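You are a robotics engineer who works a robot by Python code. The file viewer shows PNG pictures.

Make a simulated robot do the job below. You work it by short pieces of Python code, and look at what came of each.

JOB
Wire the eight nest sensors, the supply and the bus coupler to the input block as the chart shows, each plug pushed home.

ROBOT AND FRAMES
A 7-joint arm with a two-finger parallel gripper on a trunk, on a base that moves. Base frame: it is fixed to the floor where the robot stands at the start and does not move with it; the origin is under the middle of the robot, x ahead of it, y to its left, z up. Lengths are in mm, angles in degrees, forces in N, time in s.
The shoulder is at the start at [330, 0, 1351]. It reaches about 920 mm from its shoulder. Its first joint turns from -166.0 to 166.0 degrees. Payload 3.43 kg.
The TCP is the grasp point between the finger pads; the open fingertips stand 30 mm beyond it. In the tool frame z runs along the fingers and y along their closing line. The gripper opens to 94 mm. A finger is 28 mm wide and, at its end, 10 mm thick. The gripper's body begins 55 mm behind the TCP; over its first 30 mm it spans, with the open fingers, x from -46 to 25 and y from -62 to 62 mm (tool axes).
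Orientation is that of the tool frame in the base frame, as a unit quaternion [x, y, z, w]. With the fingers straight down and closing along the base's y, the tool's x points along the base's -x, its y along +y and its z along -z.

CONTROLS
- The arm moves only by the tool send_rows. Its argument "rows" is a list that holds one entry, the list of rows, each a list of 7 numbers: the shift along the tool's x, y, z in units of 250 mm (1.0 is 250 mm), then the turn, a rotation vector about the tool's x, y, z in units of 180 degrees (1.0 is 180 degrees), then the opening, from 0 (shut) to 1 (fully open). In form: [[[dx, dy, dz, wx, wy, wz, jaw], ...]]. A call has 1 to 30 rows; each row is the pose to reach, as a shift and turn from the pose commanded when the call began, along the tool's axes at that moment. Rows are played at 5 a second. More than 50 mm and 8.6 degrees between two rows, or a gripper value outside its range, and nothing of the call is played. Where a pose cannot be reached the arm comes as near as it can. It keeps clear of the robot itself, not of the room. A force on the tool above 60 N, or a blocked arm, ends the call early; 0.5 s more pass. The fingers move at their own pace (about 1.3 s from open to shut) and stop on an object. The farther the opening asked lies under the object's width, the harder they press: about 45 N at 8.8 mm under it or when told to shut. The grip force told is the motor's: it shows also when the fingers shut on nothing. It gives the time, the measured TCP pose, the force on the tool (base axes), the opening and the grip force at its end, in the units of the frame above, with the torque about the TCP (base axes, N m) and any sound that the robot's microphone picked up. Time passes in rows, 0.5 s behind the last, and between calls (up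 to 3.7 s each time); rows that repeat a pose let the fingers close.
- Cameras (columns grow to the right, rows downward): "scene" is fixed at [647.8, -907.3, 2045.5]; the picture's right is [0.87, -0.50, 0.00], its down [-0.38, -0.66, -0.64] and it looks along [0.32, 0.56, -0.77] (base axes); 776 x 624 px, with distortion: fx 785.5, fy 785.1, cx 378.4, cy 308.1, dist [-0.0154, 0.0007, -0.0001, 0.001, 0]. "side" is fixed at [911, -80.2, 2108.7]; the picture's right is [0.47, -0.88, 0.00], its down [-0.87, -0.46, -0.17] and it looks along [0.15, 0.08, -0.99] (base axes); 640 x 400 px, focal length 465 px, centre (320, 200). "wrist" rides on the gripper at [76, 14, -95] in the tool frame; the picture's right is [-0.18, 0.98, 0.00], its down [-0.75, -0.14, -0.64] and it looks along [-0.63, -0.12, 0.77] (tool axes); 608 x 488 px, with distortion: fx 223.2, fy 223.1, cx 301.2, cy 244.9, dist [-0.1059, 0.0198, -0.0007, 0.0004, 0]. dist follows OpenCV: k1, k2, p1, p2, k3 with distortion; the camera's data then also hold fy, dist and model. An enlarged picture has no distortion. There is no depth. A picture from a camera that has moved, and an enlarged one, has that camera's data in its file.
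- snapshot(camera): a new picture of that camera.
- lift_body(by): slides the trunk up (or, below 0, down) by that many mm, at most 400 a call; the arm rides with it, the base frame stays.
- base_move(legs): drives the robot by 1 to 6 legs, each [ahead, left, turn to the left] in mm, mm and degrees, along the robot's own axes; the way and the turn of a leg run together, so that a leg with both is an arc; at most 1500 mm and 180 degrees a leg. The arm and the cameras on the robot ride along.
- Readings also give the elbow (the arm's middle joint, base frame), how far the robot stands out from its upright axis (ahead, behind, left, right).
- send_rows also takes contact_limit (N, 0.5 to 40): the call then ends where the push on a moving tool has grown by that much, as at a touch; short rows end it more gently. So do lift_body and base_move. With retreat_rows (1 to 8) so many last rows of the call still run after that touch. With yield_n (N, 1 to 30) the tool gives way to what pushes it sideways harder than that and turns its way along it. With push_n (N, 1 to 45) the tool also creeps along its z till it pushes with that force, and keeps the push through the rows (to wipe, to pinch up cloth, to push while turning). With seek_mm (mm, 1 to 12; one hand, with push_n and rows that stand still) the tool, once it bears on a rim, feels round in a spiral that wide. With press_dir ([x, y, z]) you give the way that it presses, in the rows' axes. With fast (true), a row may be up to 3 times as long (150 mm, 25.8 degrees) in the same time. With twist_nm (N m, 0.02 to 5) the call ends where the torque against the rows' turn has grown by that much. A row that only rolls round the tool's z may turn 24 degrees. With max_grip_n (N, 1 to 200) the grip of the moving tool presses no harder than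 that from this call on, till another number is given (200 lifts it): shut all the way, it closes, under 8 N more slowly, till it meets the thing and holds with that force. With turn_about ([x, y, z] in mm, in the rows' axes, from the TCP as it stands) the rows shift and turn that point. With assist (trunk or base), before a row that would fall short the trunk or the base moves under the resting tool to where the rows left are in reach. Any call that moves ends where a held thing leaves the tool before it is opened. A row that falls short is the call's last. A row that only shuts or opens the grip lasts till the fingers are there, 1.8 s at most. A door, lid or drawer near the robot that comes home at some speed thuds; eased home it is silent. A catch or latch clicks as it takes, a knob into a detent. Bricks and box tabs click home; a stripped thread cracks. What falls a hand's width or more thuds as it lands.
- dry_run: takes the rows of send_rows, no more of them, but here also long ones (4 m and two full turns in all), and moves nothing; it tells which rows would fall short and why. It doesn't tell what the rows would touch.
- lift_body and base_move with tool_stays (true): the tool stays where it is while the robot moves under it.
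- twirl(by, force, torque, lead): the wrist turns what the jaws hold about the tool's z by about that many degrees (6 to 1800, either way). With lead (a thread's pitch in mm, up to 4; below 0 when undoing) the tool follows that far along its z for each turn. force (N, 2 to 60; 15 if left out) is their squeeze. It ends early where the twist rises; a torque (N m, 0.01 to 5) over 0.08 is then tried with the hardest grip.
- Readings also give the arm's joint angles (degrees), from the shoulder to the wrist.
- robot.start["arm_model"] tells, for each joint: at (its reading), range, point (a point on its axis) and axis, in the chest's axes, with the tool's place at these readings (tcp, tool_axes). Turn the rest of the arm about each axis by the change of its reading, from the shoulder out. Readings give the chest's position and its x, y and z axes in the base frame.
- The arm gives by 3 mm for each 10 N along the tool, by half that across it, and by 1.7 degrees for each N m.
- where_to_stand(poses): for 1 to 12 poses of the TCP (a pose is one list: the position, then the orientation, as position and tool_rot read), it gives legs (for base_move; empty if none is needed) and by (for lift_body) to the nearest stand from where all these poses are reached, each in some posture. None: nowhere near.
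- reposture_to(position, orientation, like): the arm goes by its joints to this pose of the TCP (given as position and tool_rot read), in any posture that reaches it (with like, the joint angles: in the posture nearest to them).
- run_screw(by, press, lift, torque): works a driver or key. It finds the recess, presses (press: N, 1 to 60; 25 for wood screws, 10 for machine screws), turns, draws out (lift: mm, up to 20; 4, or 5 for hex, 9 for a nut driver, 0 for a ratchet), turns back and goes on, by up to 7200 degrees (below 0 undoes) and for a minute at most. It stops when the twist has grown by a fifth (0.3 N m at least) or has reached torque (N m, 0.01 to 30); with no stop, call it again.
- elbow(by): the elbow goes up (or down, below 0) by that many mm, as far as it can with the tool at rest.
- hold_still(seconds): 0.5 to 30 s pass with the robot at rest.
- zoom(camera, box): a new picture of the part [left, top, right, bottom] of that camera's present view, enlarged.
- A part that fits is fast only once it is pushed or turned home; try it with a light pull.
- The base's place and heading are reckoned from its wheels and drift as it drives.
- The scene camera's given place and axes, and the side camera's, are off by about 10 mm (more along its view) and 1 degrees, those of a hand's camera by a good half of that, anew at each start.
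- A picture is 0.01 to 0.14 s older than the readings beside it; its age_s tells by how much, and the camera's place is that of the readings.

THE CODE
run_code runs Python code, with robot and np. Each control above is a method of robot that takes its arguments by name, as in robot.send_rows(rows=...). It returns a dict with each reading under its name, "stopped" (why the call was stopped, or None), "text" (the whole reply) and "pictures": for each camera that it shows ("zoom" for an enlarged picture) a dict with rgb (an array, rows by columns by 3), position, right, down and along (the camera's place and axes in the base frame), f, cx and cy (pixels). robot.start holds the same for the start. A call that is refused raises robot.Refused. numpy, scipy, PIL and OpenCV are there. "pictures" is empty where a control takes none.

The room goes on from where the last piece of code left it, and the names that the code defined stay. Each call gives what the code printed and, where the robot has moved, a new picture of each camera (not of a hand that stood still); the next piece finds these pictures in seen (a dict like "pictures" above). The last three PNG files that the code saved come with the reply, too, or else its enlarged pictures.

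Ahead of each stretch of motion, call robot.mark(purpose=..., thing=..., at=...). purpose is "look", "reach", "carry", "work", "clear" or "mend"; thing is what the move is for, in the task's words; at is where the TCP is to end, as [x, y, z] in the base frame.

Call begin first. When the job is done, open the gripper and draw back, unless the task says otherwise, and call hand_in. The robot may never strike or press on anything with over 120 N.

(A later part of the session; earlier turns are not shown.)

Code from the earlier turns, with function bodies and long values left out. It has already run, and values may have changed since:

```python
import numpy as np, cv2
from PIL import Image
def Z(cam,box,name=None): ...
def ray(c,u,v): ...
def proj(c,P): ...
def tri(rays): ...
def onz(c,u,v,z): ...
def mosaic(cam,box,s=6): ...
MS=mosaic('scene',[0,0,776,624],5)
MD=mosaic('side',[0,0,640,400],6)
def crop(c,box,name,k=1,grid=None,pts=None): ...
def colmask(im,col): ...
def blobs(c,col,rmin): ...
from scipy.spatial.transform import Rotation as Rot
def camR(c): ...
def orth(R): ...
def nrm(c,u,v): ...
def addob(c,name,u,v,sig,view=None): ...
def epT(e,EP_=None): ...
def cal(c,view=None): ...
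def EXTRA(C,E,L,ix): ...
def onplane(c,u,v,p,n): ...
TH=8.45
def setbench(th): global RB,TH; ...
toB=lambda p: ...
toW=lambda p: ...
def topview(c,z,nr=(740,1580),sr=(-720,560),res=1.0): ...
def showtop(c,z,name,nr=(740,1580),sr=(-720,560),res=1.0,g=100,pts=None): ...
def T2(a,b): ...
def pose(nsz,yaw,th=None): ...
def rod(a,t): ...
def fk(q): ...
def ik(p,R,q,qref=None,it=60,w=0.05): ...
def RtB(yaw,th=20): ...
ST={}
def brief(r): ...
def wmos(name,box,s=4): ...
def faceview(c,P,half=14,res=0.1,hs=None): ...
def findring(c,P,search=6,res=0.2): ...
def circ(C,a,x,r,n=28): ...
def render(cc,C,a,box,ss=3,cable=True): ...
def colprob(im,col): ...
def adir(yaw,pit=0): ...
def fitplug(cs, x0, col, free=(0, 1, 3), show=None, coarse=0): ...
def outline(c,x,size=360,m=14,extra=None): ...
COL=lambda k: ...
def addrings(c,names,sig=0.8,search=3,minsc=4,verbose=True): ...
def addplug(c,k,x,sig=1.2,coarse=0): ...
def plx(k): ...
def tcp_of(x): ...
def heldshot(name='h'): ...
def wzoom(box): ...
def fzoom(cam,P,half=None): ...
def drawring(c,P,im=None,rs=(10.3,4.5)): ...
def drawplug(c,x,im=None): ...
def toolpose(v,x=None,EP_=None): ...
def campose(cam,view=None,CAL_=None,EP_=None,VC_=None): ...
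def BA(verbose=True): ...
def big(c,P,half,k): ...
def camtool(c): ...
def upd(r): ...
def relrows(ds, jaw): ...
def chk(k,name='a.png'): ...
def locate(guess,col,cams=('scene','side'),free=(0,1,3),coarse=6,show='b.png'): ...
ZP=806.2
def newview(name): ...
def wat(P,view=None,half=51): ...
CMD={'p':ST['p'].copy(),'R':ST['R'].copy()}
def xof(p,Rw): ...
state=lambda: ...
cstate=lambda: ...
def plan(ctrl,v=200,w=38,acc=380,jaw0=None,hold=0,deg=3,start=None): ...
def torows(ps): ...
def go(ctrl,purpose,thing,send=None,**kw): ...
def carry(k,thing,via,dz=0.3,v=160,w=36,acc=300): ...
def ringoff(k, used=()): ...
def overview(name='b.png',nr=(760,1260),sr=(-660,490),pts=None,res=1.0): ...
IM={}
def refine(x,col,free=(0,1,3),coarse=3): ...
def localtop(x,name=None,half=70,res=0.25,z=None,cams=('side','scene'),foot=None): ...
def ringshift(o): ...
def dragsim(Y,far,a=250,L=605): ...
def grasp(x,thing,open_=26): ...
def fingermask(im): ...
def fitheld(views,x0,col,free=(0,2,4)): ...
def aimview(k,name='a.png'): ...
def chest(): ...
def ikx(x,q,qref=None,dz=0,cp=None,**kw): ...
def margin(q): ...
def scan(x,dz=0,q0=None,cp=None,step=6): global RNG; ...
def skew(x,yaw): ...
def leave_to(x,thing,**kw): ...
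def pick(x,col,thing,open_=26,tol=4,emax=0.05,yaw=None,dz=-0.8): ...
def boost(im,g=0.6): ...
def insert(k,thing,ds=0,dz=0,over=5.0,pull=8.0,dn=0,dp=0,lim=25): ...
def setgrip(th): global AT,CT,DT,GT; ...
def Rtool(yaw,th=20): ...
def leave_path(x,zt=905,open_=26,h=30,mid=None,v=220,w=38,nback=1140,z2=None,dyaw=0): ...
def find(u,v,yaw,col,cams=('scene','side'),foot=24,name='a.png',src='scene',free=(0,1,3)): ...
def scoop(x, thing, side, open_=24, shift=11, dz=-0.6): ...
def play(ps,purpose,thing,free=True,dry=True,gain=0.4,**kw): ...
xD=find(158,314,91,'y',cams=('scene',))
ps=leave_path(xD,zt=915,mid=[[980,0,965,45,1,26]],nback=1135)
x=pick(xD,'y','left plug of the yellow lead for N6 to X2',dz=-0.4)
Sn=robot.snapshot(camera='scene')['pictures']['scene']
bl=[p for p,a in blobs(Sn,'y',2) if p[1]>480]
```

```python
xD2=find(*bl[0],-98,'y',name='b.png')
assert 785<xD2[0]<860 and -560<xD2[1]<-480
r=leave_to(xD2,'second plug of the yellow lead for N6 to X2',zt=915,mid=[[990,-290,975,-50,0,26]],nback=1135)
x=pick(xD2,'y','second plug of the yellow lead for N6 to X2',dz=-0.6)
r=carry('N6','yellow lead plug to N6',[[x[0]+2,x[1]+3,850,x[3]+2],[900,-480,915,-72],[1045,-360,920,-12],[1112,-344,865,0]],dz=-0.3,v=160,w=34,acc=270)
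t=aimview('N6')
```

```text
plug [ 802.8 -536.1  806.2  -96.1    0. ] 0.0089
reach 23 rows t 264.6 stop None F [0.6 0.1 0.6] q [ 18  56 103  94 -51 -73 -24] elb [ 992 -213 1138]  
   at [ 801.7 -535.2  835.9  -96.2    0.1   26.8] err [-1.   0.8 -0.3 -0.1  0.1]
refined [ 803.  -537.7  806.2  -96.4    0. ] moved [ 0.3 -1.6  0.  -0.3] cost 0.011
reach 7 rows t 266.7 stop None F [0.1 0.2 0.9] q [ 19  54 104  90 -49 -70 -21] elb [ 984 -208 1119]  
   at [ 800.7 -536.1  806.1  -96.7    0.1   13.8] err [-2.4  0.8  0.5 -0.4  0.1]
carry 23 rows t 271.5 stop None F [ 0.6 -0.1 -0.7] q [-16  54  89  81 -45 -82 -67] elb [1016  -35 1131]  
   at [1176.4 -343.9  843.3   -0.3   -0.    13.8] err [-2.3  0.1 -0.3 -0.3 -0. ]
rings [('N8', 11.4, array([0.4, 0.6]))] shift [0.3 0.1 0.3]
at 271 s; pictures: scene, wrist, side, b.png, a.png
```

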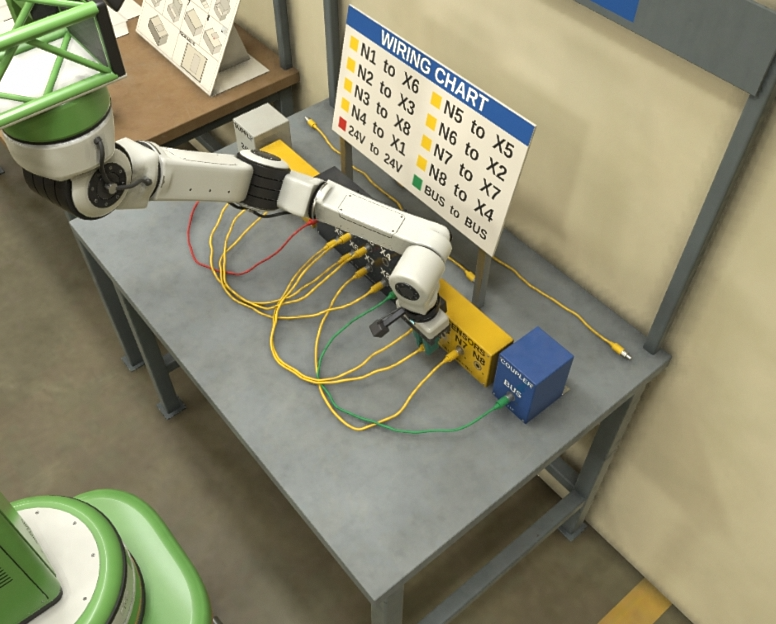

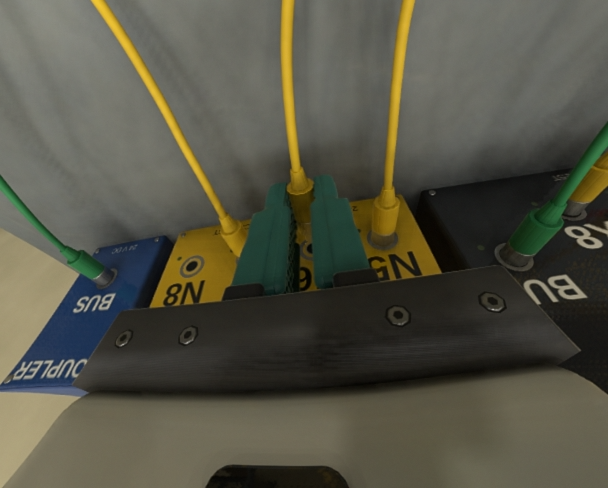

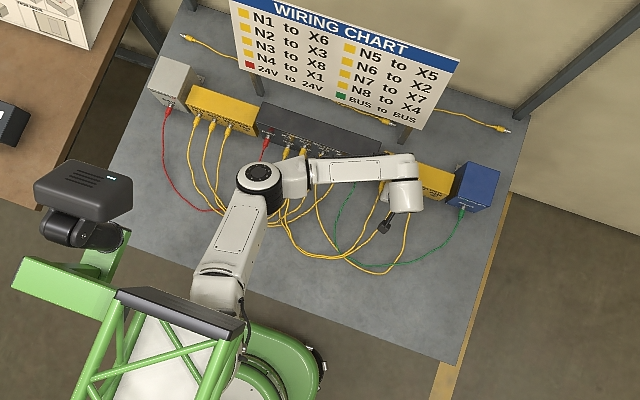

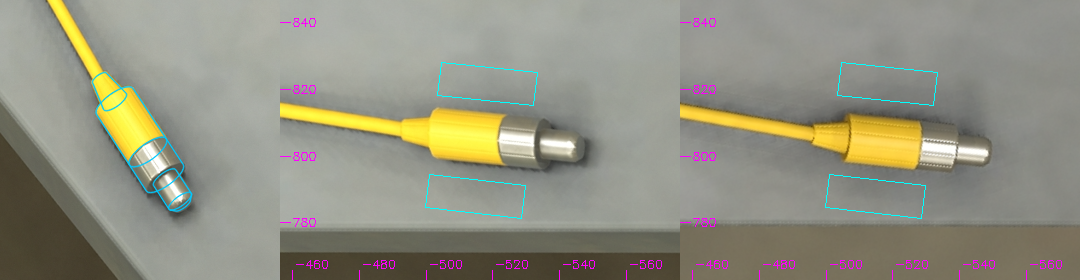

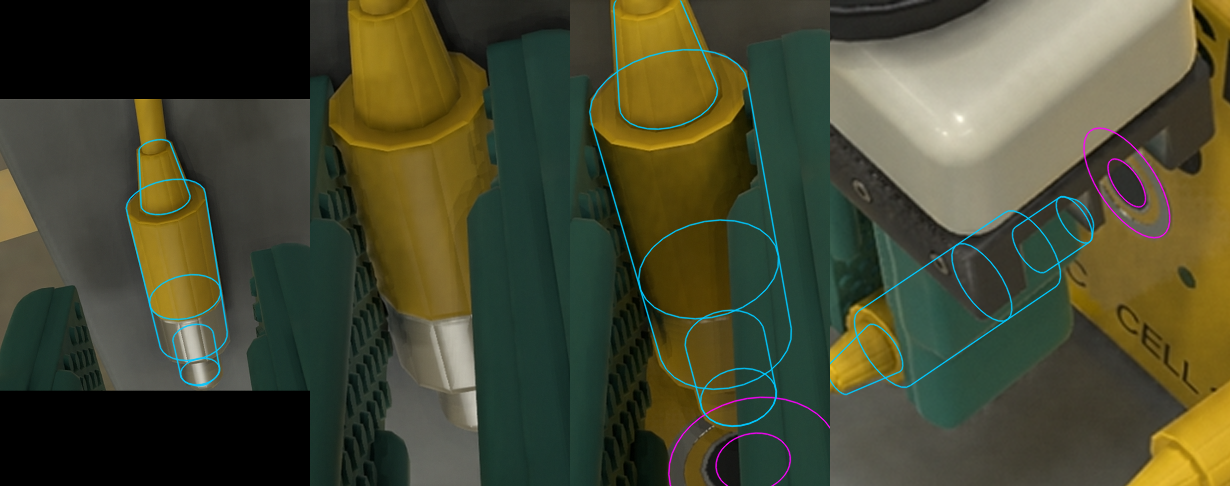

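```python
ok=insert('N6','yellow lead plug into N6',ds=-0.3,dz=0.2,dn=0.0)
CS,CD=cal(MS),cal(MD)
for k in ('G_L','H_R'): print(k,plx(k))
for nm,a,b in [('chartBL',(1659,643),(1436,408)),('chartBR',(2464,1283),(2530,782)),('chartTR',(536*5,124*5),(460*6,59*6))]:
    p,e=T2(a,b);print(nm,toB(p),np.round(e,1))
zt=ZP-7.25
print('upright R foot',toB(onz(CD,3073,708,zt)),toB(onz(CD,3120,724,zt)),'bench BR',toB(onz(CD,3186,692,zt)),'post R',toB(onz(CD,2381,860,zt)),toB(onz(CD,2417,870,zt)),'post L',toB(onz(CD,1543,573,zt)),toB(onz(CD,1578,582,zt)))
nU=toB(onz(CD,3073,708,zt))[0]
for nm,uv in (('panel BR',(757,94)),('panel B left',(567,0)),('panel right up',(776,55))):
    print(nm,toB(onplane(CS,uv[0]*5,uv[1]*5,toW([nU-3,0,0]),adir(0))))
print('FL leg',toB(onz(CS,157*5,410*5,0)),toB(onz(CS,186*5,408*5,0)),toB(onz(CS,168*5,419*5,0)))
print('BR leg',toB(onz(CS,574*5,540*5,0)),'wall foot',toB(onz(CS,640*5,572*5,0)))
crop(MS,[2600,0,3880,1900],'a.png',k=0.4);crop(MS,[1200,0,2000,800],'b.png',k=0.6)
```

```text
work 11 rows t 273.8 stop None F [-12.1   4.9  -1.3] q [-14  55  88  76 -47 -80 -64] elb [1024  -44 1137] {'heard': 'snap'} 
   at [1198.3 -345.   843.4   -0.2   -0.8   13.8] err [-5.4 -0.7 -0.7 -0.1 -0.8]
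work 5 rows t 274.9 stop None F [ 6.2 -1.1 -5.6] q [-15  55  88  77 -46 -80 -64] elb [1022  -41 1135]  
   at [1198.6 -344.1  844.5   -0.2    0.3   13.8] err [ 2.9  0.2  0.3 -0.1  0.3]
   gave -0.3 short of face 0.1
G_L [1423.2  418.5  806.    85.9    0. ]
H_R [1463.7 -591.3  806.   -88.1    0. ]
chartBL [1317.6  161.5  980.2] [0. 0.]
chartBR [1317.5 -338.4  979.3] [1. 1.]
chartTR [1378.7 -337.  1254.2] [0.5 0.5]
upright R foot [1509.9 -596.4  799. ] [1509.7 -620.4  799. ] bench BR [1536.5 -646.5  799. ] post R [1321.7 -299.4  799. ] [1322.8 -317.6  799. ] post L [1322.   140.4  799. ] [1323.5  122.2  799. ]
panel BR [1506.9 -606.1 1400.1]
panel B left [1506.9 -255.8 1390.8]
panel right up [1506.9 -608.7 1462.8]
FL leg [800.9 450.    0. ] [873.5 399.6   0. ] [810.9 400.1   0. ]
BR leg [1475.1 -643.4    0. ] wall foot [1543.4 -814.1    0. ]
at 275 s; pictures: scene, wrist, side, a.png, b.png
```

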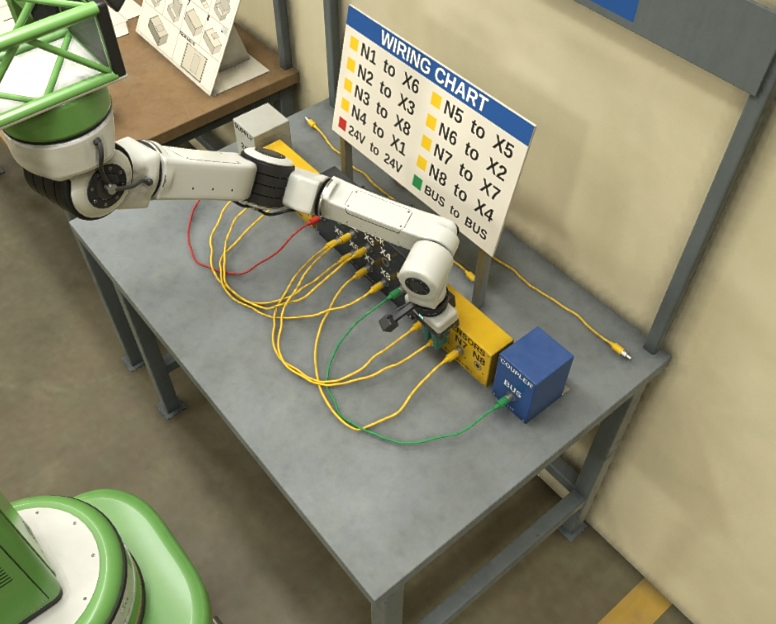

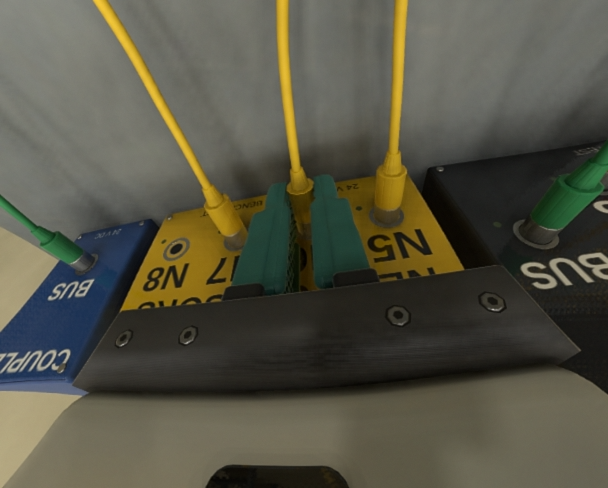

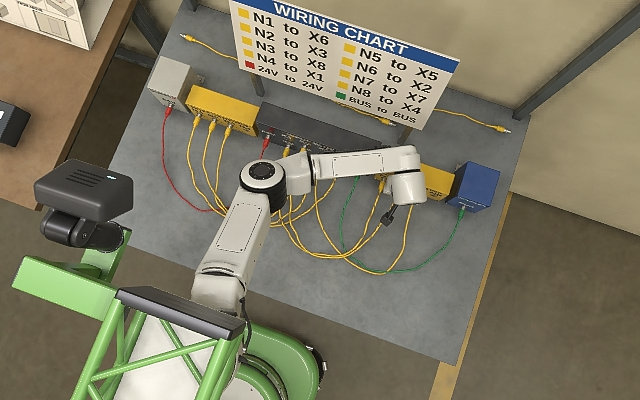

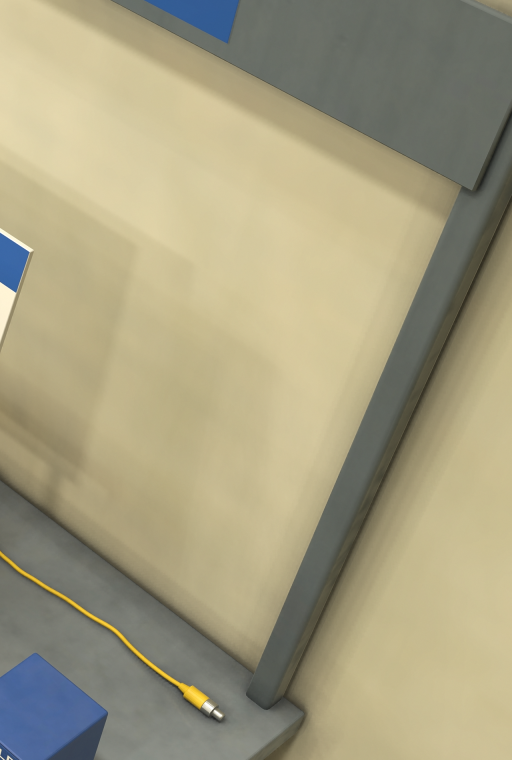

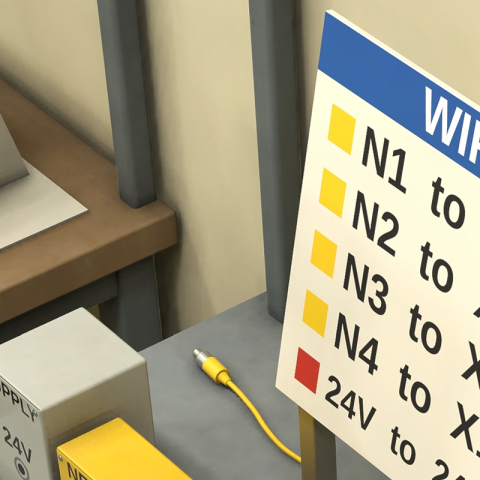

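```python
def box(n,s,z): return np.array([n,s,z],float)
OBS={'nestL':box((1199,1258),(95,292),(799,900)),'nestR':box((1199,1258),(-467,-270),(799,900)),'input':box((1199,1258),(-253,76),(799,960)),'supply':box((1199,1298),(307,397),(799,925)),'coupler':box((1199,1298),(-573,-483),(799,925)),
'postL':box((1322,1342),(122,141),(799,1000)),'postR':box((1322,1342),(-318,-299),(799,1000)),'upR':box((1510,1535),(-621,-596),(799,2000)),'upL':box((1510,1535),(412,440),(799,2000)),'panel':box((1500,1512),(-610,430),(1390,1600)),'wall':box((1542,1700),(-2000,2000),(0,3000))}
for i in range(6):
    f0,f1=i/6,(i+1)/6;OBS['chart%d'%i]=box((1317+62*f0,1327+62*f1),(-338,162),(979+277*f0,979+277*f1))
def spheres(q):
    tcp,R,pts,ax=fk(q);W=pts[5];off=pts[4]+ax[4]*((W-pts[4])@ax[4]);S=[]
    def seg(a,b,r,n,nm): S.extend((a+(b-a)*t,r,nm) for t in np.linspace(0,1,n))
    seg(pts[1],pts[3],58,7,'upper');seg(pts[3]-25*ax[3],pts[3]+25*ax[3],62,2,'elbow');seg(pts[3],pts[4],55,3,'fore0');seg(pts[4],off,45,6,'fore');seg(off,W+(W-off)*0.15,46,3,'wrist');seg(W,tcp-110*R[:,2],46,3,'flange')
    for y in(-25,25):S.append((tcp+R@[0,y,-75],33,'grip'))
    S.append((tcp+R@[-32,0,-78],22,'box'));S.append((tcp+R@[76,14,-95],24,'cam'))
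    return S
def standcp(n,s,z,hd=0):
    return toW([n,s,z]),Rot.from_euler('z',TH+hd,degrees=True).as_matrix()
def clearance(q,cp):
    best=(1e9,)
    for p,r,nm in spheres(q):
        b=toB(cp[0]+cp[1]@p)
        for k,o in OBS.items():
            d=np.linalg.norm(np.maximum(np.maximum(o[:,0]-b,b-o[:,1]),0))-r
            if d<best[0]:best=(round(d),nm,k)
    return best
def track(ps,q,cp):
    out=[];q=np.array(q,float)
    for p,R,*_ in ps:
        q,e,pts=ik(cp[1].T@(p-cp[0]),cp[1].T@R,q,None,it=40);out.append((q.copy(),e,clearance(q,cp)))
    return out
def report(tr,every=4):
    for i,(q,e,c) in enumerate(tr):
        if i%every==0 or i==len(tr)-1: print('  ',i,np.round(q).astype(int),'m',round(margin(q).min()),'e',round(e,1),c)
    print('   min margin',round(min(margin(t[0]).min() for t in tr)),'max e',round(max(t[1] for t in tr),1),'min clear',min(t[2] for t in tr))
q=np.array(ST['r']['joint angles']);print('model check',np.linalg.norm(chest()[0]+chest()[1]@fk(q)[0]-ST['p']),toB(chest()[0]))
print('reach',[(a,round(np.linalg.norm(fk([0,90,90,a,0,-90,0])[2][5]))) for a in(2,10,20,30,40,50)])
setgrip(15);xH=plx('H_R');xG=plx('G_L')
for nm,x,cp,q0 in (('H',xH,standcp(805,-480,1180),[-15,70,70,25,-60,-85,90]),('H',xH,standcp(815,-480,1220),[-15,70,70,25,-60,-85,90]),('G',xG,standcp(860,70,1280),[-45,70,80,35,-60,-75,-50])):
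    print(nm,toB(cp[0]))
    for i,q,e,el in scan(x,q0=q0,cp=cp,step=8)[::4]: print('  ',np.round(q),round(margin(q).min()),round(e,1),np.round(el),clearance(q,cp))
z=robot.zoom(camera='side',box=[200,290,380,400])['pictures']['zoom'];z['cam']='side';showtop(z,150,'a.png',nr=(400,800),sr=(-480,100),g=50)
```

```text
model check 0.9253825796139731 [ 719.2  -82.1 1348.1]
reach [(2, 704), (10, 707), (20, 705), (30, 698), (40, 686), (50, 669)]
H [ 805. -480. 1180.]
   [ 28.  74. -92.  62.  64. -89. 124.] 26 0.0 [1137. -616. 1078.] (22, 'grip', 'wall')
   [  18.   58.  -51.   55.   27. -102.  107.] 13 0.0 [1124. -553. 1002.] (7, 'fore0', 'coupler')
   [  -0.   55.   -6.   45.  -10. -100.   90.] 15 0.0 [1129. -475.  996.] (-2, 'fore0', 'coupler')
   [-14.  62.  39.  37. -48. -90.  79.] 25 0.0 [1142. -422. 1032.] (22, 'grip', 'wall')
   [ -19.   77.   94.   34. -101.  -72.   76.] 32 0.0 [1158. -398. 1092.] (21, 'wrist', 'wall')
   [ -16.   89.  136.   40. -145.  -59.   82.] 11 0.0 [1168. -405. 1147.] (22, 'grip', 'wall')
   [  -6.   99.  172.   50. -190.  -50.   99.] -26 0.0 [1176. -448. 1201.] (22, 'grip', 'wall')
H [ 815. -480. 1220.]
   [ 29.  71. -94.  61.  62. -86. 125.] 29 0.0 [1140. -615. 1097.] (22, 'grip', 'wall')
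   [ 18.  54. -52.  54.  26. -98. 108.] 17 0.0 [1123. -551. 1023.] (20, 'fore0', 'coupler')
   [ -0.  51.  -6.  45. -10. -96.  91.] 19 0.0 [1127. -475. 1017.] (12, 'fore0', 'coupler')
   [-14.  59.  40.  37. -48. -86.  80.] 29 0.0 [1142. -423. 1052.] (22, 'grip', 'wall')
   [ -19.   73.   95.   34. -100.  -69.   77.] 32 0.0 [1162. -399. 1111.] (22, 'grip', 'wall')
   [ -16.   86.  136.   39. -144.  -56.   83.] 11 0.0 [1176. -405. 1164.] (22, 'grip', 'wall')
   [  -6.   95.  172.   50. -190.  -46.  100.] -26 0.0 [1186. -447. 1217.] (22, 'grip', 'wall')
G [ 860.   70. 1280.]
   [  1.  58. -79.  64.  63. -71. -26.] 44 0.0 [1177.  101. 1087.] (17, 'fore0', 'chart0')
   [-16.  44. -33.  58.  32. -86. -42.] 29 0.0 [1124.  167. 1036.] (43, 'grip', 'upL')
   [-38.  46.  15.  51.   2. -88. -59.] 27 0.0 [1095.  242. 1048.] (43, 'fore0', 'supply')
   [-50.  59.  61.  43. -34. -80. -74.] 35 0.0 [1095.  299. 1103.] (43, 'grip', 'upL')
   [-48.  77. 115.  37. -85. -62. -83.] 32 0.0 [1125.  312. 1181.] (43, 'grip', 'upL')
   [ -39.   87.  156.   40. -130.  -47.  -79.] -9 0.0 [1155.  291. 1227.] (43, 'grip', 'upL')
   [ -29.   92.  187.   48. -170.  -36.  -65.] -40 0.0 [1184.  253. 1255.] (43, 'grip', 'upL')
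at 275 s; pictures: a.png
```

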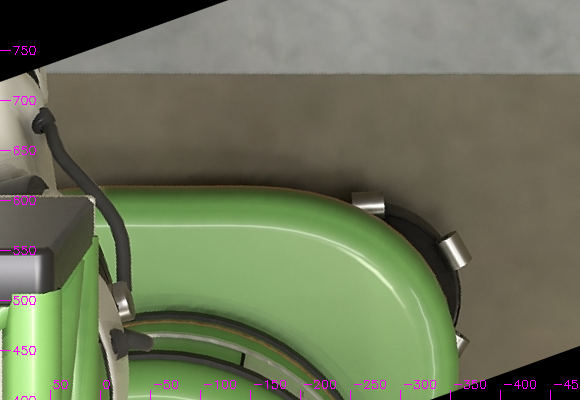

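```python
setgrip(15)
def shifted(xs,sh):
    d=toB(chest()[0])-np.array(sh);return [tcp_of(np.array(x,float)+np.r_[d,0,0])+(0,) for x in xs]
def drytest(xs,sh):
    return robot.dry_run(rows=[torows([(CMD['p']+toW([-40,0,80]),CMD['R'],0)]+shifted(xs,sh))])['text']
shR=[850,-500,1270]
app=[[1250,-760,970,-30,0],[1330,-610,980,-80,0],[1463,-591,920,-88,0],[1463,-591,806,-88,0]]
lift1=[[1455,-588,950,-85,3],[1425,-570,1150,-70,15],[1405,-560,1350,-50,35],[1400,-560,1490,-35,52]]
top=[[1400,-560,1630,-30,60]]
fw=[[1250,-700,1630,-50,55],[1100,-900,1630,-65,50]]
print('no trunk:',drytest(app+lift1+top+fw,shR))
print('trunk up:',robot.dry_run(rows=[torows([(CMD['p']+toW([-40,0,80]),CMD['R'],0)]+shifted(app+lift1,shR)+shifted(fw,[850,-500,1410]))])['text'])
cp=standcp(*shR);q=np.array(ST['r']['joint angles'])
def dense(xs,n=6):
    xs=np.array(xs,float);return [tcp_of(a+(b-a)*t) for a,b in zip(xs[:-1],xs[1:]) for t in np.linspace(0,1,n+1)[1:]]
x0=cstate()[:5]+np.r_[np.array(shR)-toB(chest()[0]),0,0]
tr=track(dense([x0]+app+lift1+top+fw),q,cp);report(tr,6)
```

```text
no trunk: every row is in reach
trunk up: every row is in reach
   0 [-18  57  89  85 -47 -83 -63] m 32 e 0.0 (65, 'fore0', 'coupler')
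   6 [-29  71  85 112 -64 -90 -41] m 25 e 0.0 (104, 'fore0', 'chart2')
   12 [-45  74  86  91 -83 -82  36] m 33 e 0.0 (31, 'fore', 'chart3')
   18 [-31  72  85  55 -86 -77  66] m 38 e 0.0 (2, 'fore', 'chart2')
   24 [-28  66  86  48 -84 -72  71] m 43 e 0.0 (8, 'fore', 'chart1')
   30 [-37  75  81  67 -89 -81  56] m 34 e 0.0 (-10, 'fore', 'chart4')
   36 [-48  83  68  84 -98 -83  31] m 32 e 0.0 (29, 'fore', 'chart5')
   42 [-54  92  54  94 -99 -73   5] m 32 e 0.0 (109, 'grip', 'panel')
   48 [-55 102  46  94 -92 -65 -14] m 22 e 0.0 (141, 'grip', 'panel')
   54 [-52 112  40  84 -94 -67 -16] m 12 e 0.0 (173, 'grip', 'panel')
   60 [ -43  119   36   93 -105  -70  -24] m 5 e 0.0 (273, 'elbow', 'chart5')
   65 [ -8 124  36  88 -91 -84 -36] m 0 e 0.9 (286, 'elbow', 'panel')
   min margin 0 max e 1.2 min clear (-18, 'fore', 'chart5')
at 275 s; pictures: scene, wrist, side
```

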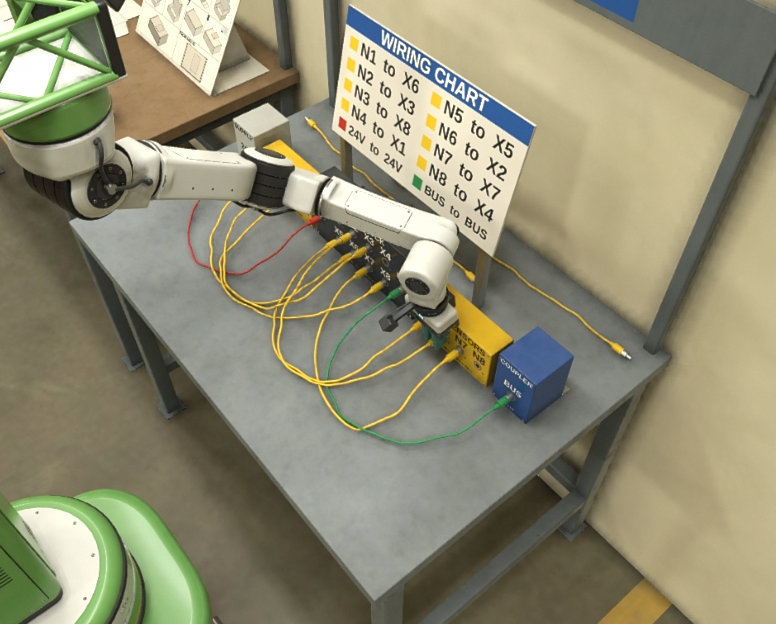

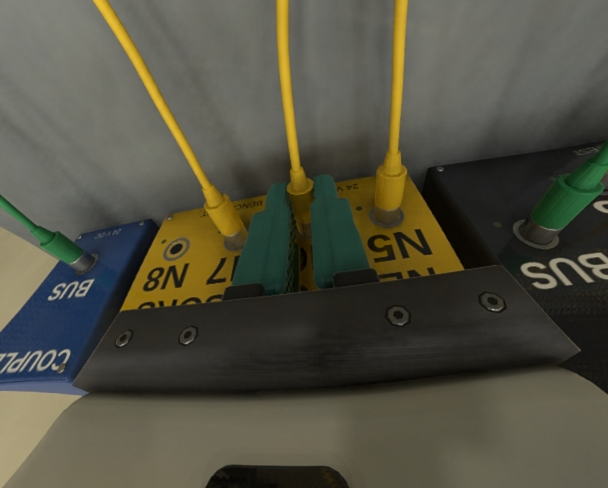

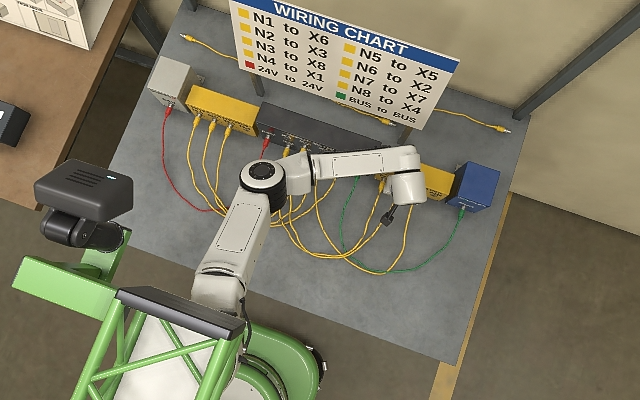

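```python
setgrip(10)
app=[[1200,-900,1000,-30,0],[1330,-620,980,-80,0],[1463,-591,920,-88,0],[1463,-591,806,-88,0]]
lift1=[[1455,-600,950,-86,3],[1425,-625,1150,-75,15],[1405,-620,1350,-50,35],[1400,-590,1490,-25,55]]
top=[[1390,-570,1630,0,62]]
fw=[[1240,-430,1630,25,62],[1050,-220,1600,60,62],[870,-80,1510,85,62],[870,-100,1450,85,60],[930,-260,1200,65,40],[1060,-430,950,20,10],[1180,-440,844,0,0]]
for shR in ([850,-580,1270],[850,-650,1270],[840,-700,1250]):
    cp=standcp(*shR);q=np.array(ST['r']['joint angles']);x0=cstate()[:5]+np.r_[np.array(shR)-toB(chest()[0]),0,0]
    print(shR);tr=track(dense([x0]+app+lift1),q,cp);report(tr,12)
    print('   worst swivel',[min(clearance(q_,cp) for i,q_,e,el in scan(x,q0=tr[j][0],cp=cp,step=5) if margin(q_).min()>0 and 40<q_[2]<140) for x,j in ((app[3],23),(lift1[0],29),(lift1[1],35))])
    sh2=shR[:2]+[1410];cp2=standcp(*sh2);tr2=track(dense([np.array(lift1[-1])+[0,0,1410-shR[2],0,0]]+top+fw),tr[-1][0],cp2);report(tr2,12)
    print(robot.dry_run(rows=[torows([(CMD['p']+toW([-40,0,80]),CMD['R'],0)]+shifted(app+lift1,shR)+shifted(top+fw,sh2))])['text'])
```

```text
[850, -580, 1270]
   0 [-16  57  88  86 -48 -84 -65] m 31 e 0.0 (72, 'elbow', 'coupler')
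   12 [-50  74  85  91 -81 -88  42] m 27 e 0.0 (65, 'fore', 'chart3')
   24 [-34  67  85  47 -79 -75  75] m 40 e 0.0 (15, 'grip', 'upR')
   36 [-46  84  66  79 -97 -90  38] m 25 e 0.0 (42, 'wrist', 'panel')
   47 [-59 100  45  97 -86 -71 -20] m 24 e 0.0 (149, 'grip', 'panel')
   min margin 13 max e 0.0 min clear (15, 'grip', 'upR')
   worst swivel [(15, 'grip', 'upR'), (18, 'grip', 'upR'), (42, 'wrist', 'panel')]
   0 [-60 102  45 100 -83 -71 -26] m 22 e 0.0 (164, 'grip', 'panel')
   12 [ -91  110   31  128  -73 -100  -66] m 14 e 0.0 (338, 'grip', 'panel')
   24 [-139   77   39  133  -46 -100  -46] m 14 e 0.0 (515, 'grip', 'chart5')
   36 [-164   76  104  147  -35  -72  -57] m 0 e 165.8 (356, 'grip', 'input')
   47 [-110   41  114  106  -35  -77   -9] m 33 e 0.0 (28, 'grip', 'coupler')
   min margin 0 max e 165.8 min clear (28, 'grip', 'coupler')
would fall short: row 12, 13, 14, 15, 16, 17 (row 12: joint 4, 6 at its end (1 is at the shoulder); short by 261.0 mm and 36.0 degrees; another posture of the arm reaches the last pose; with assist the robot looks for a place from which the rows are in reach)
[850, -650, 1270]
   0 [-18  57  89  87 -48 -85 -64] m 30 e 0.0 (74, 'elbow', 'coupler')
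   12 [-58  75  86  89 -83 -87  51] m 28 e 0.0 (85, 'fore', 'chart3')
   24 [-38  68  85  43 -82 -75  84] m 40 e 0.0 (15, 'grip', 'upR')
   36 [ -52   85   67   76 -100  -91   47] m 24 e 0.0 (51, 'wrist', 'panel')
   47 [-66  99  46  93 -94 -68  -9] m 25 e 0.0 (149, 'grip', 'panel')
   min margin 13 max e 0.0 min clear (15, 'grip', 'upR')
   worst swivel [(15, 'grip', 'upR'), (18, 'grip', 'upR'), (50, 'wrist', 'panel')]
   0 [-68 100  47  96 -90 -67 -15] m 24 e 0.0 (164, 'grip', 'panel')
   12 [-102  106   35  123  -73  -86  -56] m 18 e 0.0 (338, 'grip', 'panel')
   24 [-141   82   48  122  -44  -87  -46] m 23 e 0.0 (515, 'grip', 'chart5')
   36 [-164   63   95  147  -44  -73  -38] m 0 e 1.9 (362, 'grip', 'input')
   47 [-108   47  110   98  -44  -71   -3] m 37 e 0.0 (28, 'grip', 'coupler')
   min margin 0 max e 9.8 min clear (28, 'grip', 'coupler')
would fall short: row 11, 12, 13, 14, 15, 16, 17 (row 11: the arm would meet the robot's body; short by 143.0 mm and 19.0 degrees; another posture of the arm reaches the last pose; with assist the robot looks for a place from which the rows are in reach)
[840, -700, 1250]
   0 [-20  57  89  88 -48 -85 -64] m 30 e 0.0 (76, 'elbow', 'coupler')
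   12 [-60  76  83  84 -84 -90  58] m 25 e 0.0 (96, 'fore', 'chart3')
   24 [-38  70  83  36 -83 -78  91] m 34 e 0.0 (15, 'grip', 'upR')
   36 [ -53   87   65   68 -101  -96   54] m 19 e 0.0 (59, 'wrist', 'panel')
   47 [-67  99  45  85 -98 -71   0] m 25 e 0.0 (149, 'grip', 'panel')
   min margin 13 max e 0.0 min clear (15, 'grip', 'upR')
   worst swivel [(15, 'grip', 'upR'), (18, 'grip', 'upR'), (52, 'grip', 'upR')]
   0 [-69  99  45  88 -94 -68  -6] m 25 e 0.0 (169, 'grip', 'panel')
   12 [-105  103   39  118  -72  -80  -49] m 21 e 0.0 (338, 'grip', 'panel')
   24 [-138   84   51  113  -42  -81  -45] m 26 e 0.0 (515, 'grip', 'chart5')
   36 [-159   60   90  139  -45  -73  -32] m 5 e 0.0 (363, 'grip', 'input')
   47 [-105   49  106   91  -49  -69    4] m 41 e 0.0 (28, 'grip', 'coupler')
   min margin 5 max e 0.0 min clear (28, 'grip', 'coupler')
would fall short: row 11, 12, 13, 14, 15, 16, 17 (row 11: the arm would meet the robot's body; short by 93.0 mm and 13.0 degrees; another posture of the arm reaches the last pose; with assist the robot looks for a place from which the rows are in reach)
at 275 s; pictures: scene, wrist, side
```

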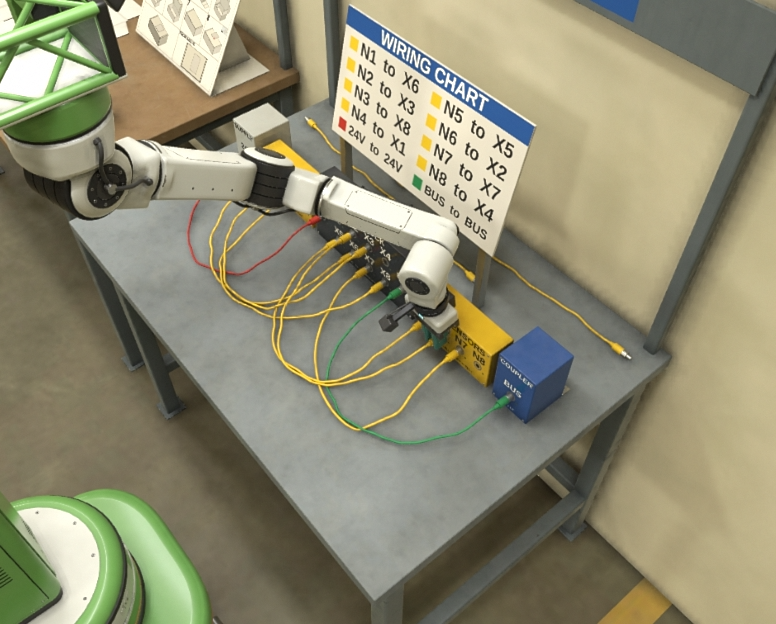

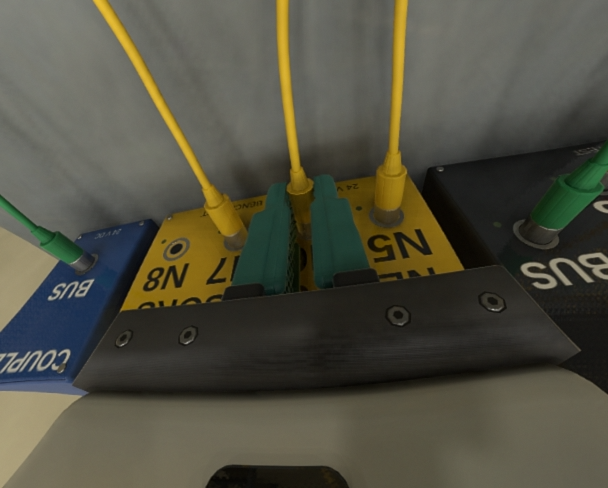

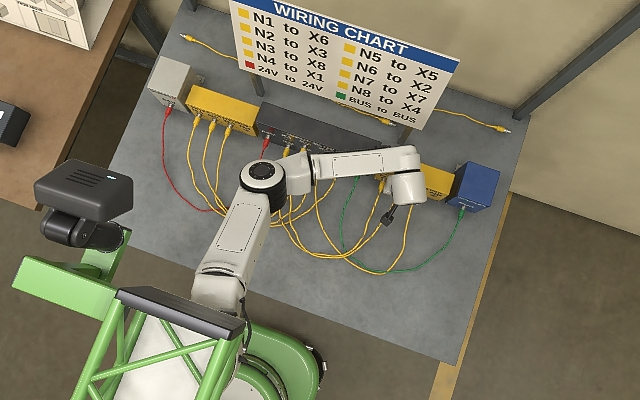

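```python
DR={'R':np.eye(3),'t':np.zeros(3)}
def upd(r):
    ST['r']=r;p=np.array(r['position'],float);R=Rot.from_quat(r['tool_rot']).as_matrix()
    w=robot.snapshot(camera='wrist')['pictures']['wrist'];pc,Rc=camtool(w);ST['w']=w
    ST['p']=DR['R']@(0.7*pc+0.3*p)+DR['t'];ST['R']=DR['R']@orth(0.7*Rc+0.3*R);return r
def chest():
    r=ST['r'];return DR['R']@np.array(r['chest position'])+DR['t'],DR['R']@np.array(r['chest axes']).T
def basepose():
    x,y,h=ST['r']['robot x, y, heading'];p=toB(DR['R']@[x,y,0]+DR['t']);A=RB.T@chest()[1];return np.array([p[0],p[1],np.degrees(np.arctan2(A[1,0],A[0,0]))])
def legto(a,b):
    h=np.radians(a[2]);d=np.array([[np.cos(h),np.sin(h)],[-np.sin(h),np.cos(h)]])@(np.array(b[:2])-a[:2]);t=np.radians(b[2]-a[2])
    if abs(t)>1e-4: d=np.linalg.solve(np.array([[np.sin(t),-(1-np.cos(t))],[1-np.cos(t),np.sin(t)]])/t,d)
    return [float(d[0]),float(d[1]),float(b[2]-a[2])]
def ridden(a,b,p):
    q=toB(p);Rz=Rot.from_euler('z',b[2]-a[2],degrees=True).as_matrix();return toW(Rz@(q-[a[0],a[1],0])+[b[0],b[1],0])
def drive(ways,purpose,thing,**kw):
    a=basepose();ws=[a]+[np.array(w,float) for w in ways];legs=[legto(u,v) for u,v in zip(ws[:-1],ws[1:])]
    robot.mark(purpose=purpose,thing=thing,at=[round(float(v),1) for v in ridden(a,ws[-1],ST['p'])])
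    r=upd(robot.base_move(legs=legs,**kw));CMD.update(p=ST['p'].copy(),R=ST['R'].copy());print('drive',np.round(legs),r['stopped'],r.get('heard'),'t',r['time_s'],'base',basepose(),'hand',state());return r
def trunk(by,purpose,thing):
    robot.mark(purpose=purpose,thing=thing,at=[round(float(v),1) for v in ST['p']+[0,0,by]])
    r=upd(robot.lift_body(by=float(by)));CMD.update(p=ST['p'].copy(),R=ST['R'].copy());print('trunk',by,r['stopped'],'shoulder',toB(chest()[0]),'hand',state());return r
setgrip(10)
s=cstate();q_before=np.array(ST['r']['joint angles'])
ps,Y=plan([[s[0]-5,s[1],s[2]+25,0,0,27],[1150,s[1],930,0,0,27],[1125,s[1]+15,1040,-35,0,26]],v=200,jaw0=27)
ps=[(CMD['p'],CMD['R'],27)]+ps;pred=track(ps,q_before,chest())
r=play(ps,'clear','plug in N6');print('min-norm guess',np.round(pred[-1][0]))
print(basepose())
r=drive([[520,-650,0]],'reach','right plug of the yellow lead behind the chart')
r=trunk(1270-toB(chest()[0])[2],'reach','right plug of the yellow lead behind the chart')
```

```text
clear 11 rows t 278.6 stop None F [-0.1  0.4  0. ] q [-25  70  84 108 -65 -94 -45] elb [1051   29 1224]  
   at [1125.5 -329.5 1039.5  -34.9    0.2   26.1] err [ 0.5 -0.2 -0.5  0.1  0.2]
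min-norm guess [-25.  70.  85. 108. -65. -94. -45.]
[388.4 -81.6   0.1]
drive [[ 131. -569.   -0.]] None None t 282.1 base [ 517.1 -668.8   -0.8] hand [1250.3 -924.8 1039.4  -35.8    0.1   26.1]
trunk -77.40000000000009 None shoulder [ 847.4 -670.4 1269. ] hand [1250.  -922.9  963.4  -35.8    0.1   26.1]
at 284 s; pictures: scene, wrist, side
```

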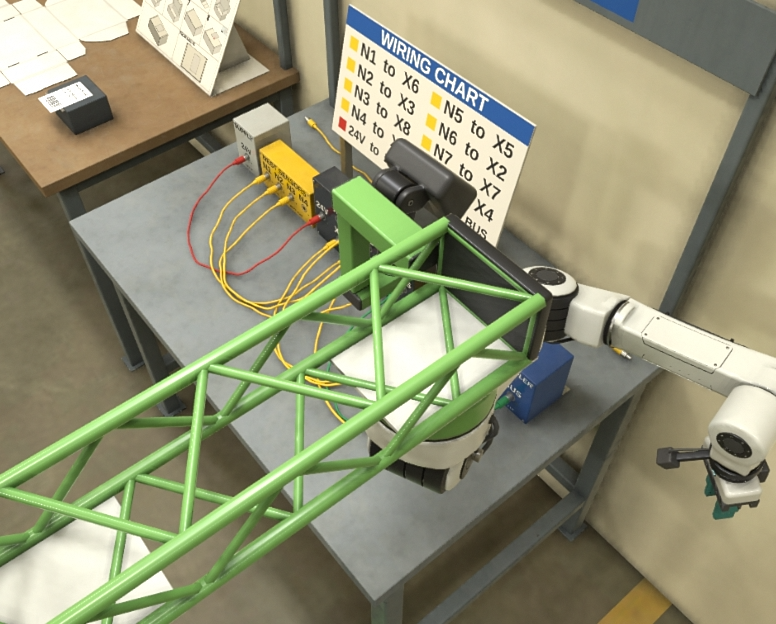

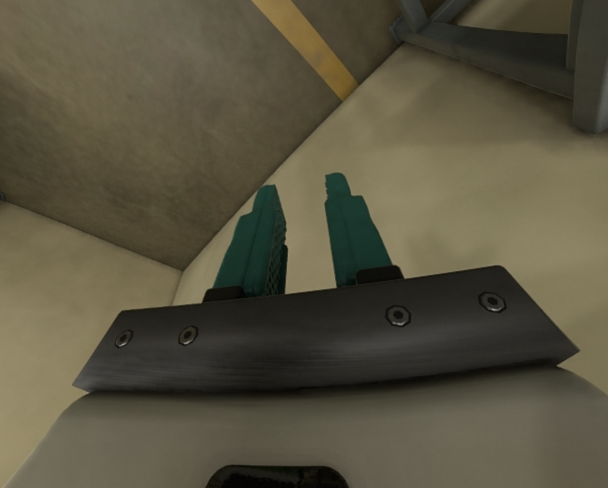

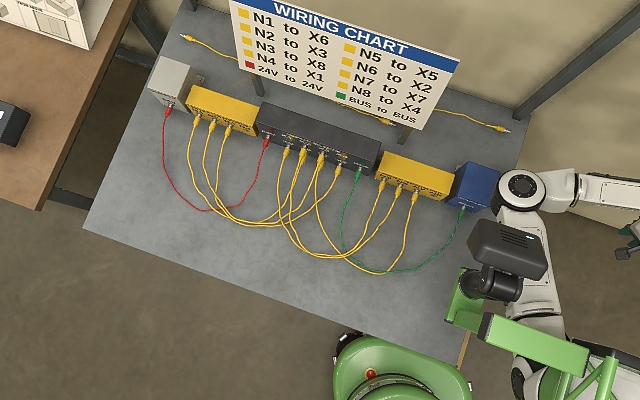

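```python
def handpts():
    w=ST['r']['width']/2+0.6
    return np.array([ST['p']+ST['R']@np.array(t) for t in [(x,y,30) for x in(-13.2,13.2) for y in(-w,w)]+[(x,sg*(w+16.4),-50.3) for x in(-7.5,7.5) for sg in(-1,1)]])
c=fzoom('scene',ST['p']-20*ST['R'][:,2]);crop(c,[200,100,776,560],'a.png',pts=proj(cal(c),handpts()),grid=50)
print(proj(cal(c),handpts()))
```

```text
[[521.8 445.1]
 [484.1 344. ]
 [413.2 459.3]
 [377.1 358.2]
 [578.9 370.9]
 [490.3 140.9]
 [513.  379.5]
 [426.8 149.6]]
at 284 s; pictures: a.png
```

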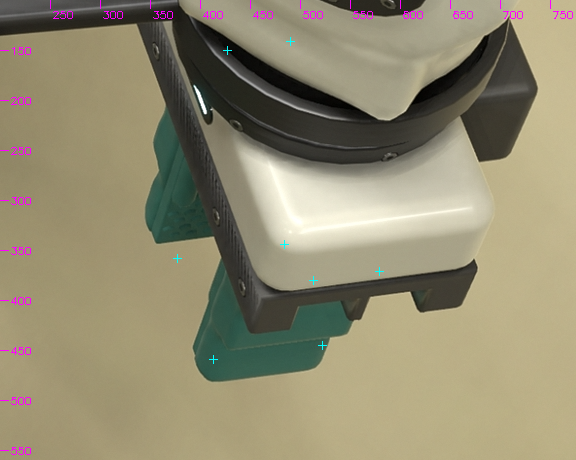

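```python
def applydrift(dp,dyaw=0,pivot=None):
    Rz=Rot.from_euler('z',dyaw,degrees=True).as_matrix();pv=ST['p'].copy() if pivot is None else pivot;t=pv-Rz@pv+dp
    DR['R']=Rz@DR['R'];DR['t']=Rz@DR['t']+t
    for D in(ST,CMD):D['p']=Rz@D['p']+t;D['R']=Rz@D['R']
hp=handpts()[3];dp=onz(cal(c),356,343,hp[2])-hp;print('drift',toB(dp));applydrift(dp)
xH=plx('H_R');xH[2]=ZP
ctrl=[[1300,-760,985,-62,0,26],[1380,-600,975,-86,0,26],[1440,-590,905,-88,0,26]]
ps,Y=plan(ctrl,v=190,jaw0=26);tr=track(ps,ST['r']['joint angles'],chest());report(tr,5)
assert min(t[2] for t in tr)[0]>25
r=play(ps,'reach','right plug of the yellow lead behind the chart')
z=wat(toW(xH[:3])-20*adir(xH[3]));x2,e=fitplug([z],xH,'y',coarse=8,show='a.png');print(x2,e,x2-xH)
```

```text
drift [-0.6  5.9  0. ]
   0 [-26  70  85 109 -66 -94 -43] m 21 e 0.0 (138, 'elbow', 'coupler')
   5 [-46  73  86 106 -75 -88  -2] m 27 e 0.0 (157, 'wrist', 'upR')
   10 [-54  75  86  84 -82 -85  49] m 30 e 0.0 (85, 'wrist', 'upR')
   15 [-46  73  86  57 -84 -82  77] m 33 e 0.0 (30, 'grip', 'upR')
   min margin 21 max e 0.0 min clear (30, 'grip', 'upR')
reach 16 rows t 288.0 stop None F [0.6 0.  0.2] q [-46  73  85  57 -82 -82  77] elb [1124 -443 1164]  
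   at [1439.6 -591.5  903.2  -87.6    0.1   26.1] err [-0.4 -1.5 -1.8  0.4  0.1]
[1463.6 -592.1  806.2  -88.2    0. ] 0.008181308396160603 [-0.1 -0.8  0.  -0.2  0. ]
at 288 s; pictures: scene, wrist, side, a.png
```

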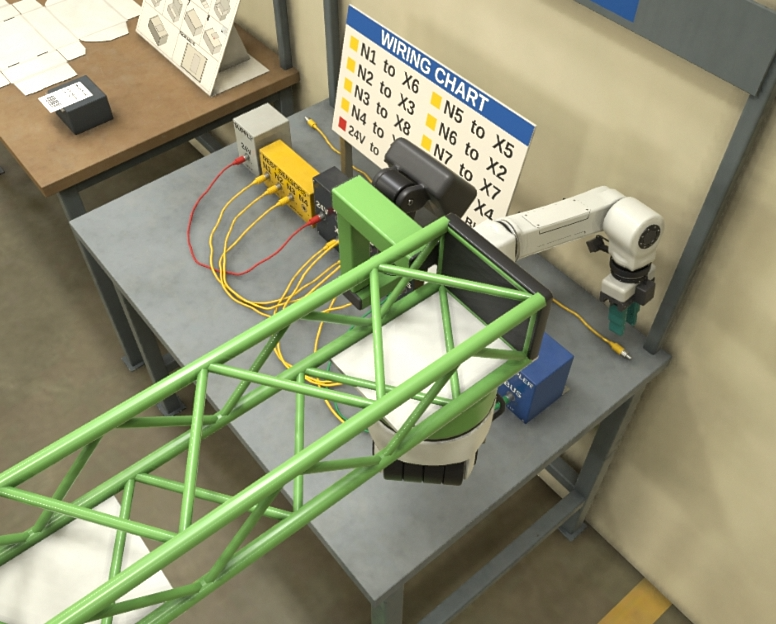

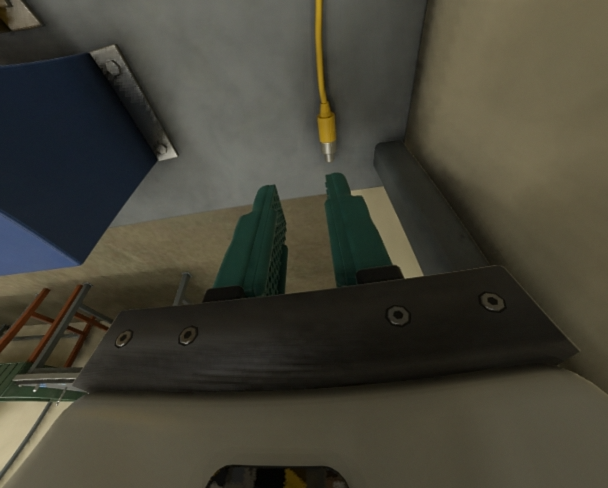

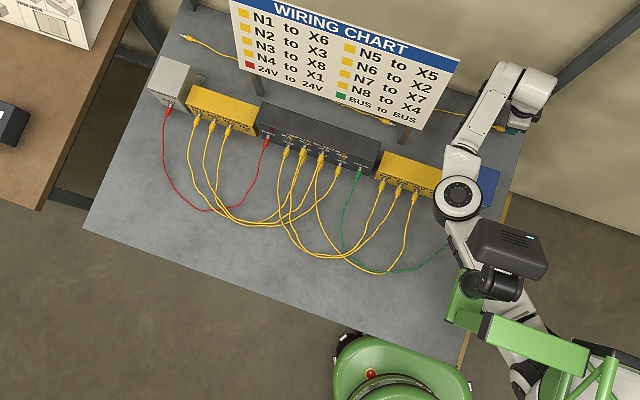

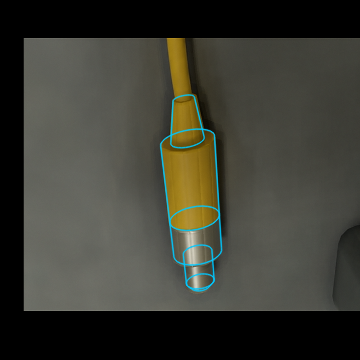

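```python
setgrip(13)
x=x2.copy();x[:3]-=0.8*toB(adir(x[3]));x[2]-=0.4
ps,Y=plan([[1458,x[1],875,x[3],0,26],[x[0],x[1],845,x[3],0,26],[x[0],x[1],825,x[3],0,26],list(x)+[26]],v=100,acc=160,hold=1,jaw0=26);ps.append((ps[-1][0],ps[-1][1],0))
tr=track(ps,ST['r']['joint angles'],chest());report(tr,50)
r=play(ps,'reach','right plug of the yellow lead behind the chart',gain=0.25);print(r['width'])
H2=wzoom([255,170,357,252]);IM['g']=H2['rgb'][:,170:430];Image.fromarray(drawplug(H2,state())[:,120:480]).save('a.png')
lift=[[1462,-593,860,-88,0,0],[1448,-605,960,-86,3,0],[1420,-630,1150,-75,17,0],[1402,-625,1350,-50,38,0],[1398,-600,1520,-20,58,0],[1390,-585,1640,-5,66,0]]
ps,Y=plan(lift,v=200,w=34,acc=220,jaw0=0);tr=track(ps,ST['r']['joint angles'],chest());report(tr,6)
print(len(ps),robot.dry_run(rows=[torows(ps[-30:])])['text'])
```

```text
0 [-46  72  85  56 -83 -82  78] m 33 e 0.0 (29, 'grip', 'upR')
   10 [-36  66  83  34 -84 -74  93] m 32 e 0.0 (19, 'grip', 'upR')
   min margin 32 max e 0.0 min clear (19, 'grip', 'upR')
reach 11 rows t 290.7 stop None F [-0.   0.1  0. ] q [-36  65  81  34 -82 -75  92] elb [1145 -501 1119]  
   at [1463.  -593.2  806.2  -88.2   -0.3   13.3] err [-0.6 -1.9  0.4  0.  -0.3]
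13.3
   0 [-37  65  81  35 -82 -75  92] m 33 e 0.0 (19, 'grip', 'upR')
   6 [-48  74  77  62 -88 -88  72] m 27 e 0.0 (30, 'grip', 'upR')
   12 [ -56   81   61   78 -101  -90   43] m 25 e 0.0 (73, 'fore', 'chart5')
   18 [-64  89  48  91 -99 -74   7] m 35 e 0.0 (128, 'grip', 'panel')
   24 [-68 109  41  91 -82 -67 -26] m 15 e 0.0 (175, 'grip', 'panel')
   28 [-68 114  40  88 -79 -68 -30] m 10 e 0.0 (186, 'grip', 'panel')
   min margin 10 max e 0.0 min clear (19, 'grip', 'upR')
29 every row is in reach
at 291 s; pictures: scene, wrist, side, a.png
```

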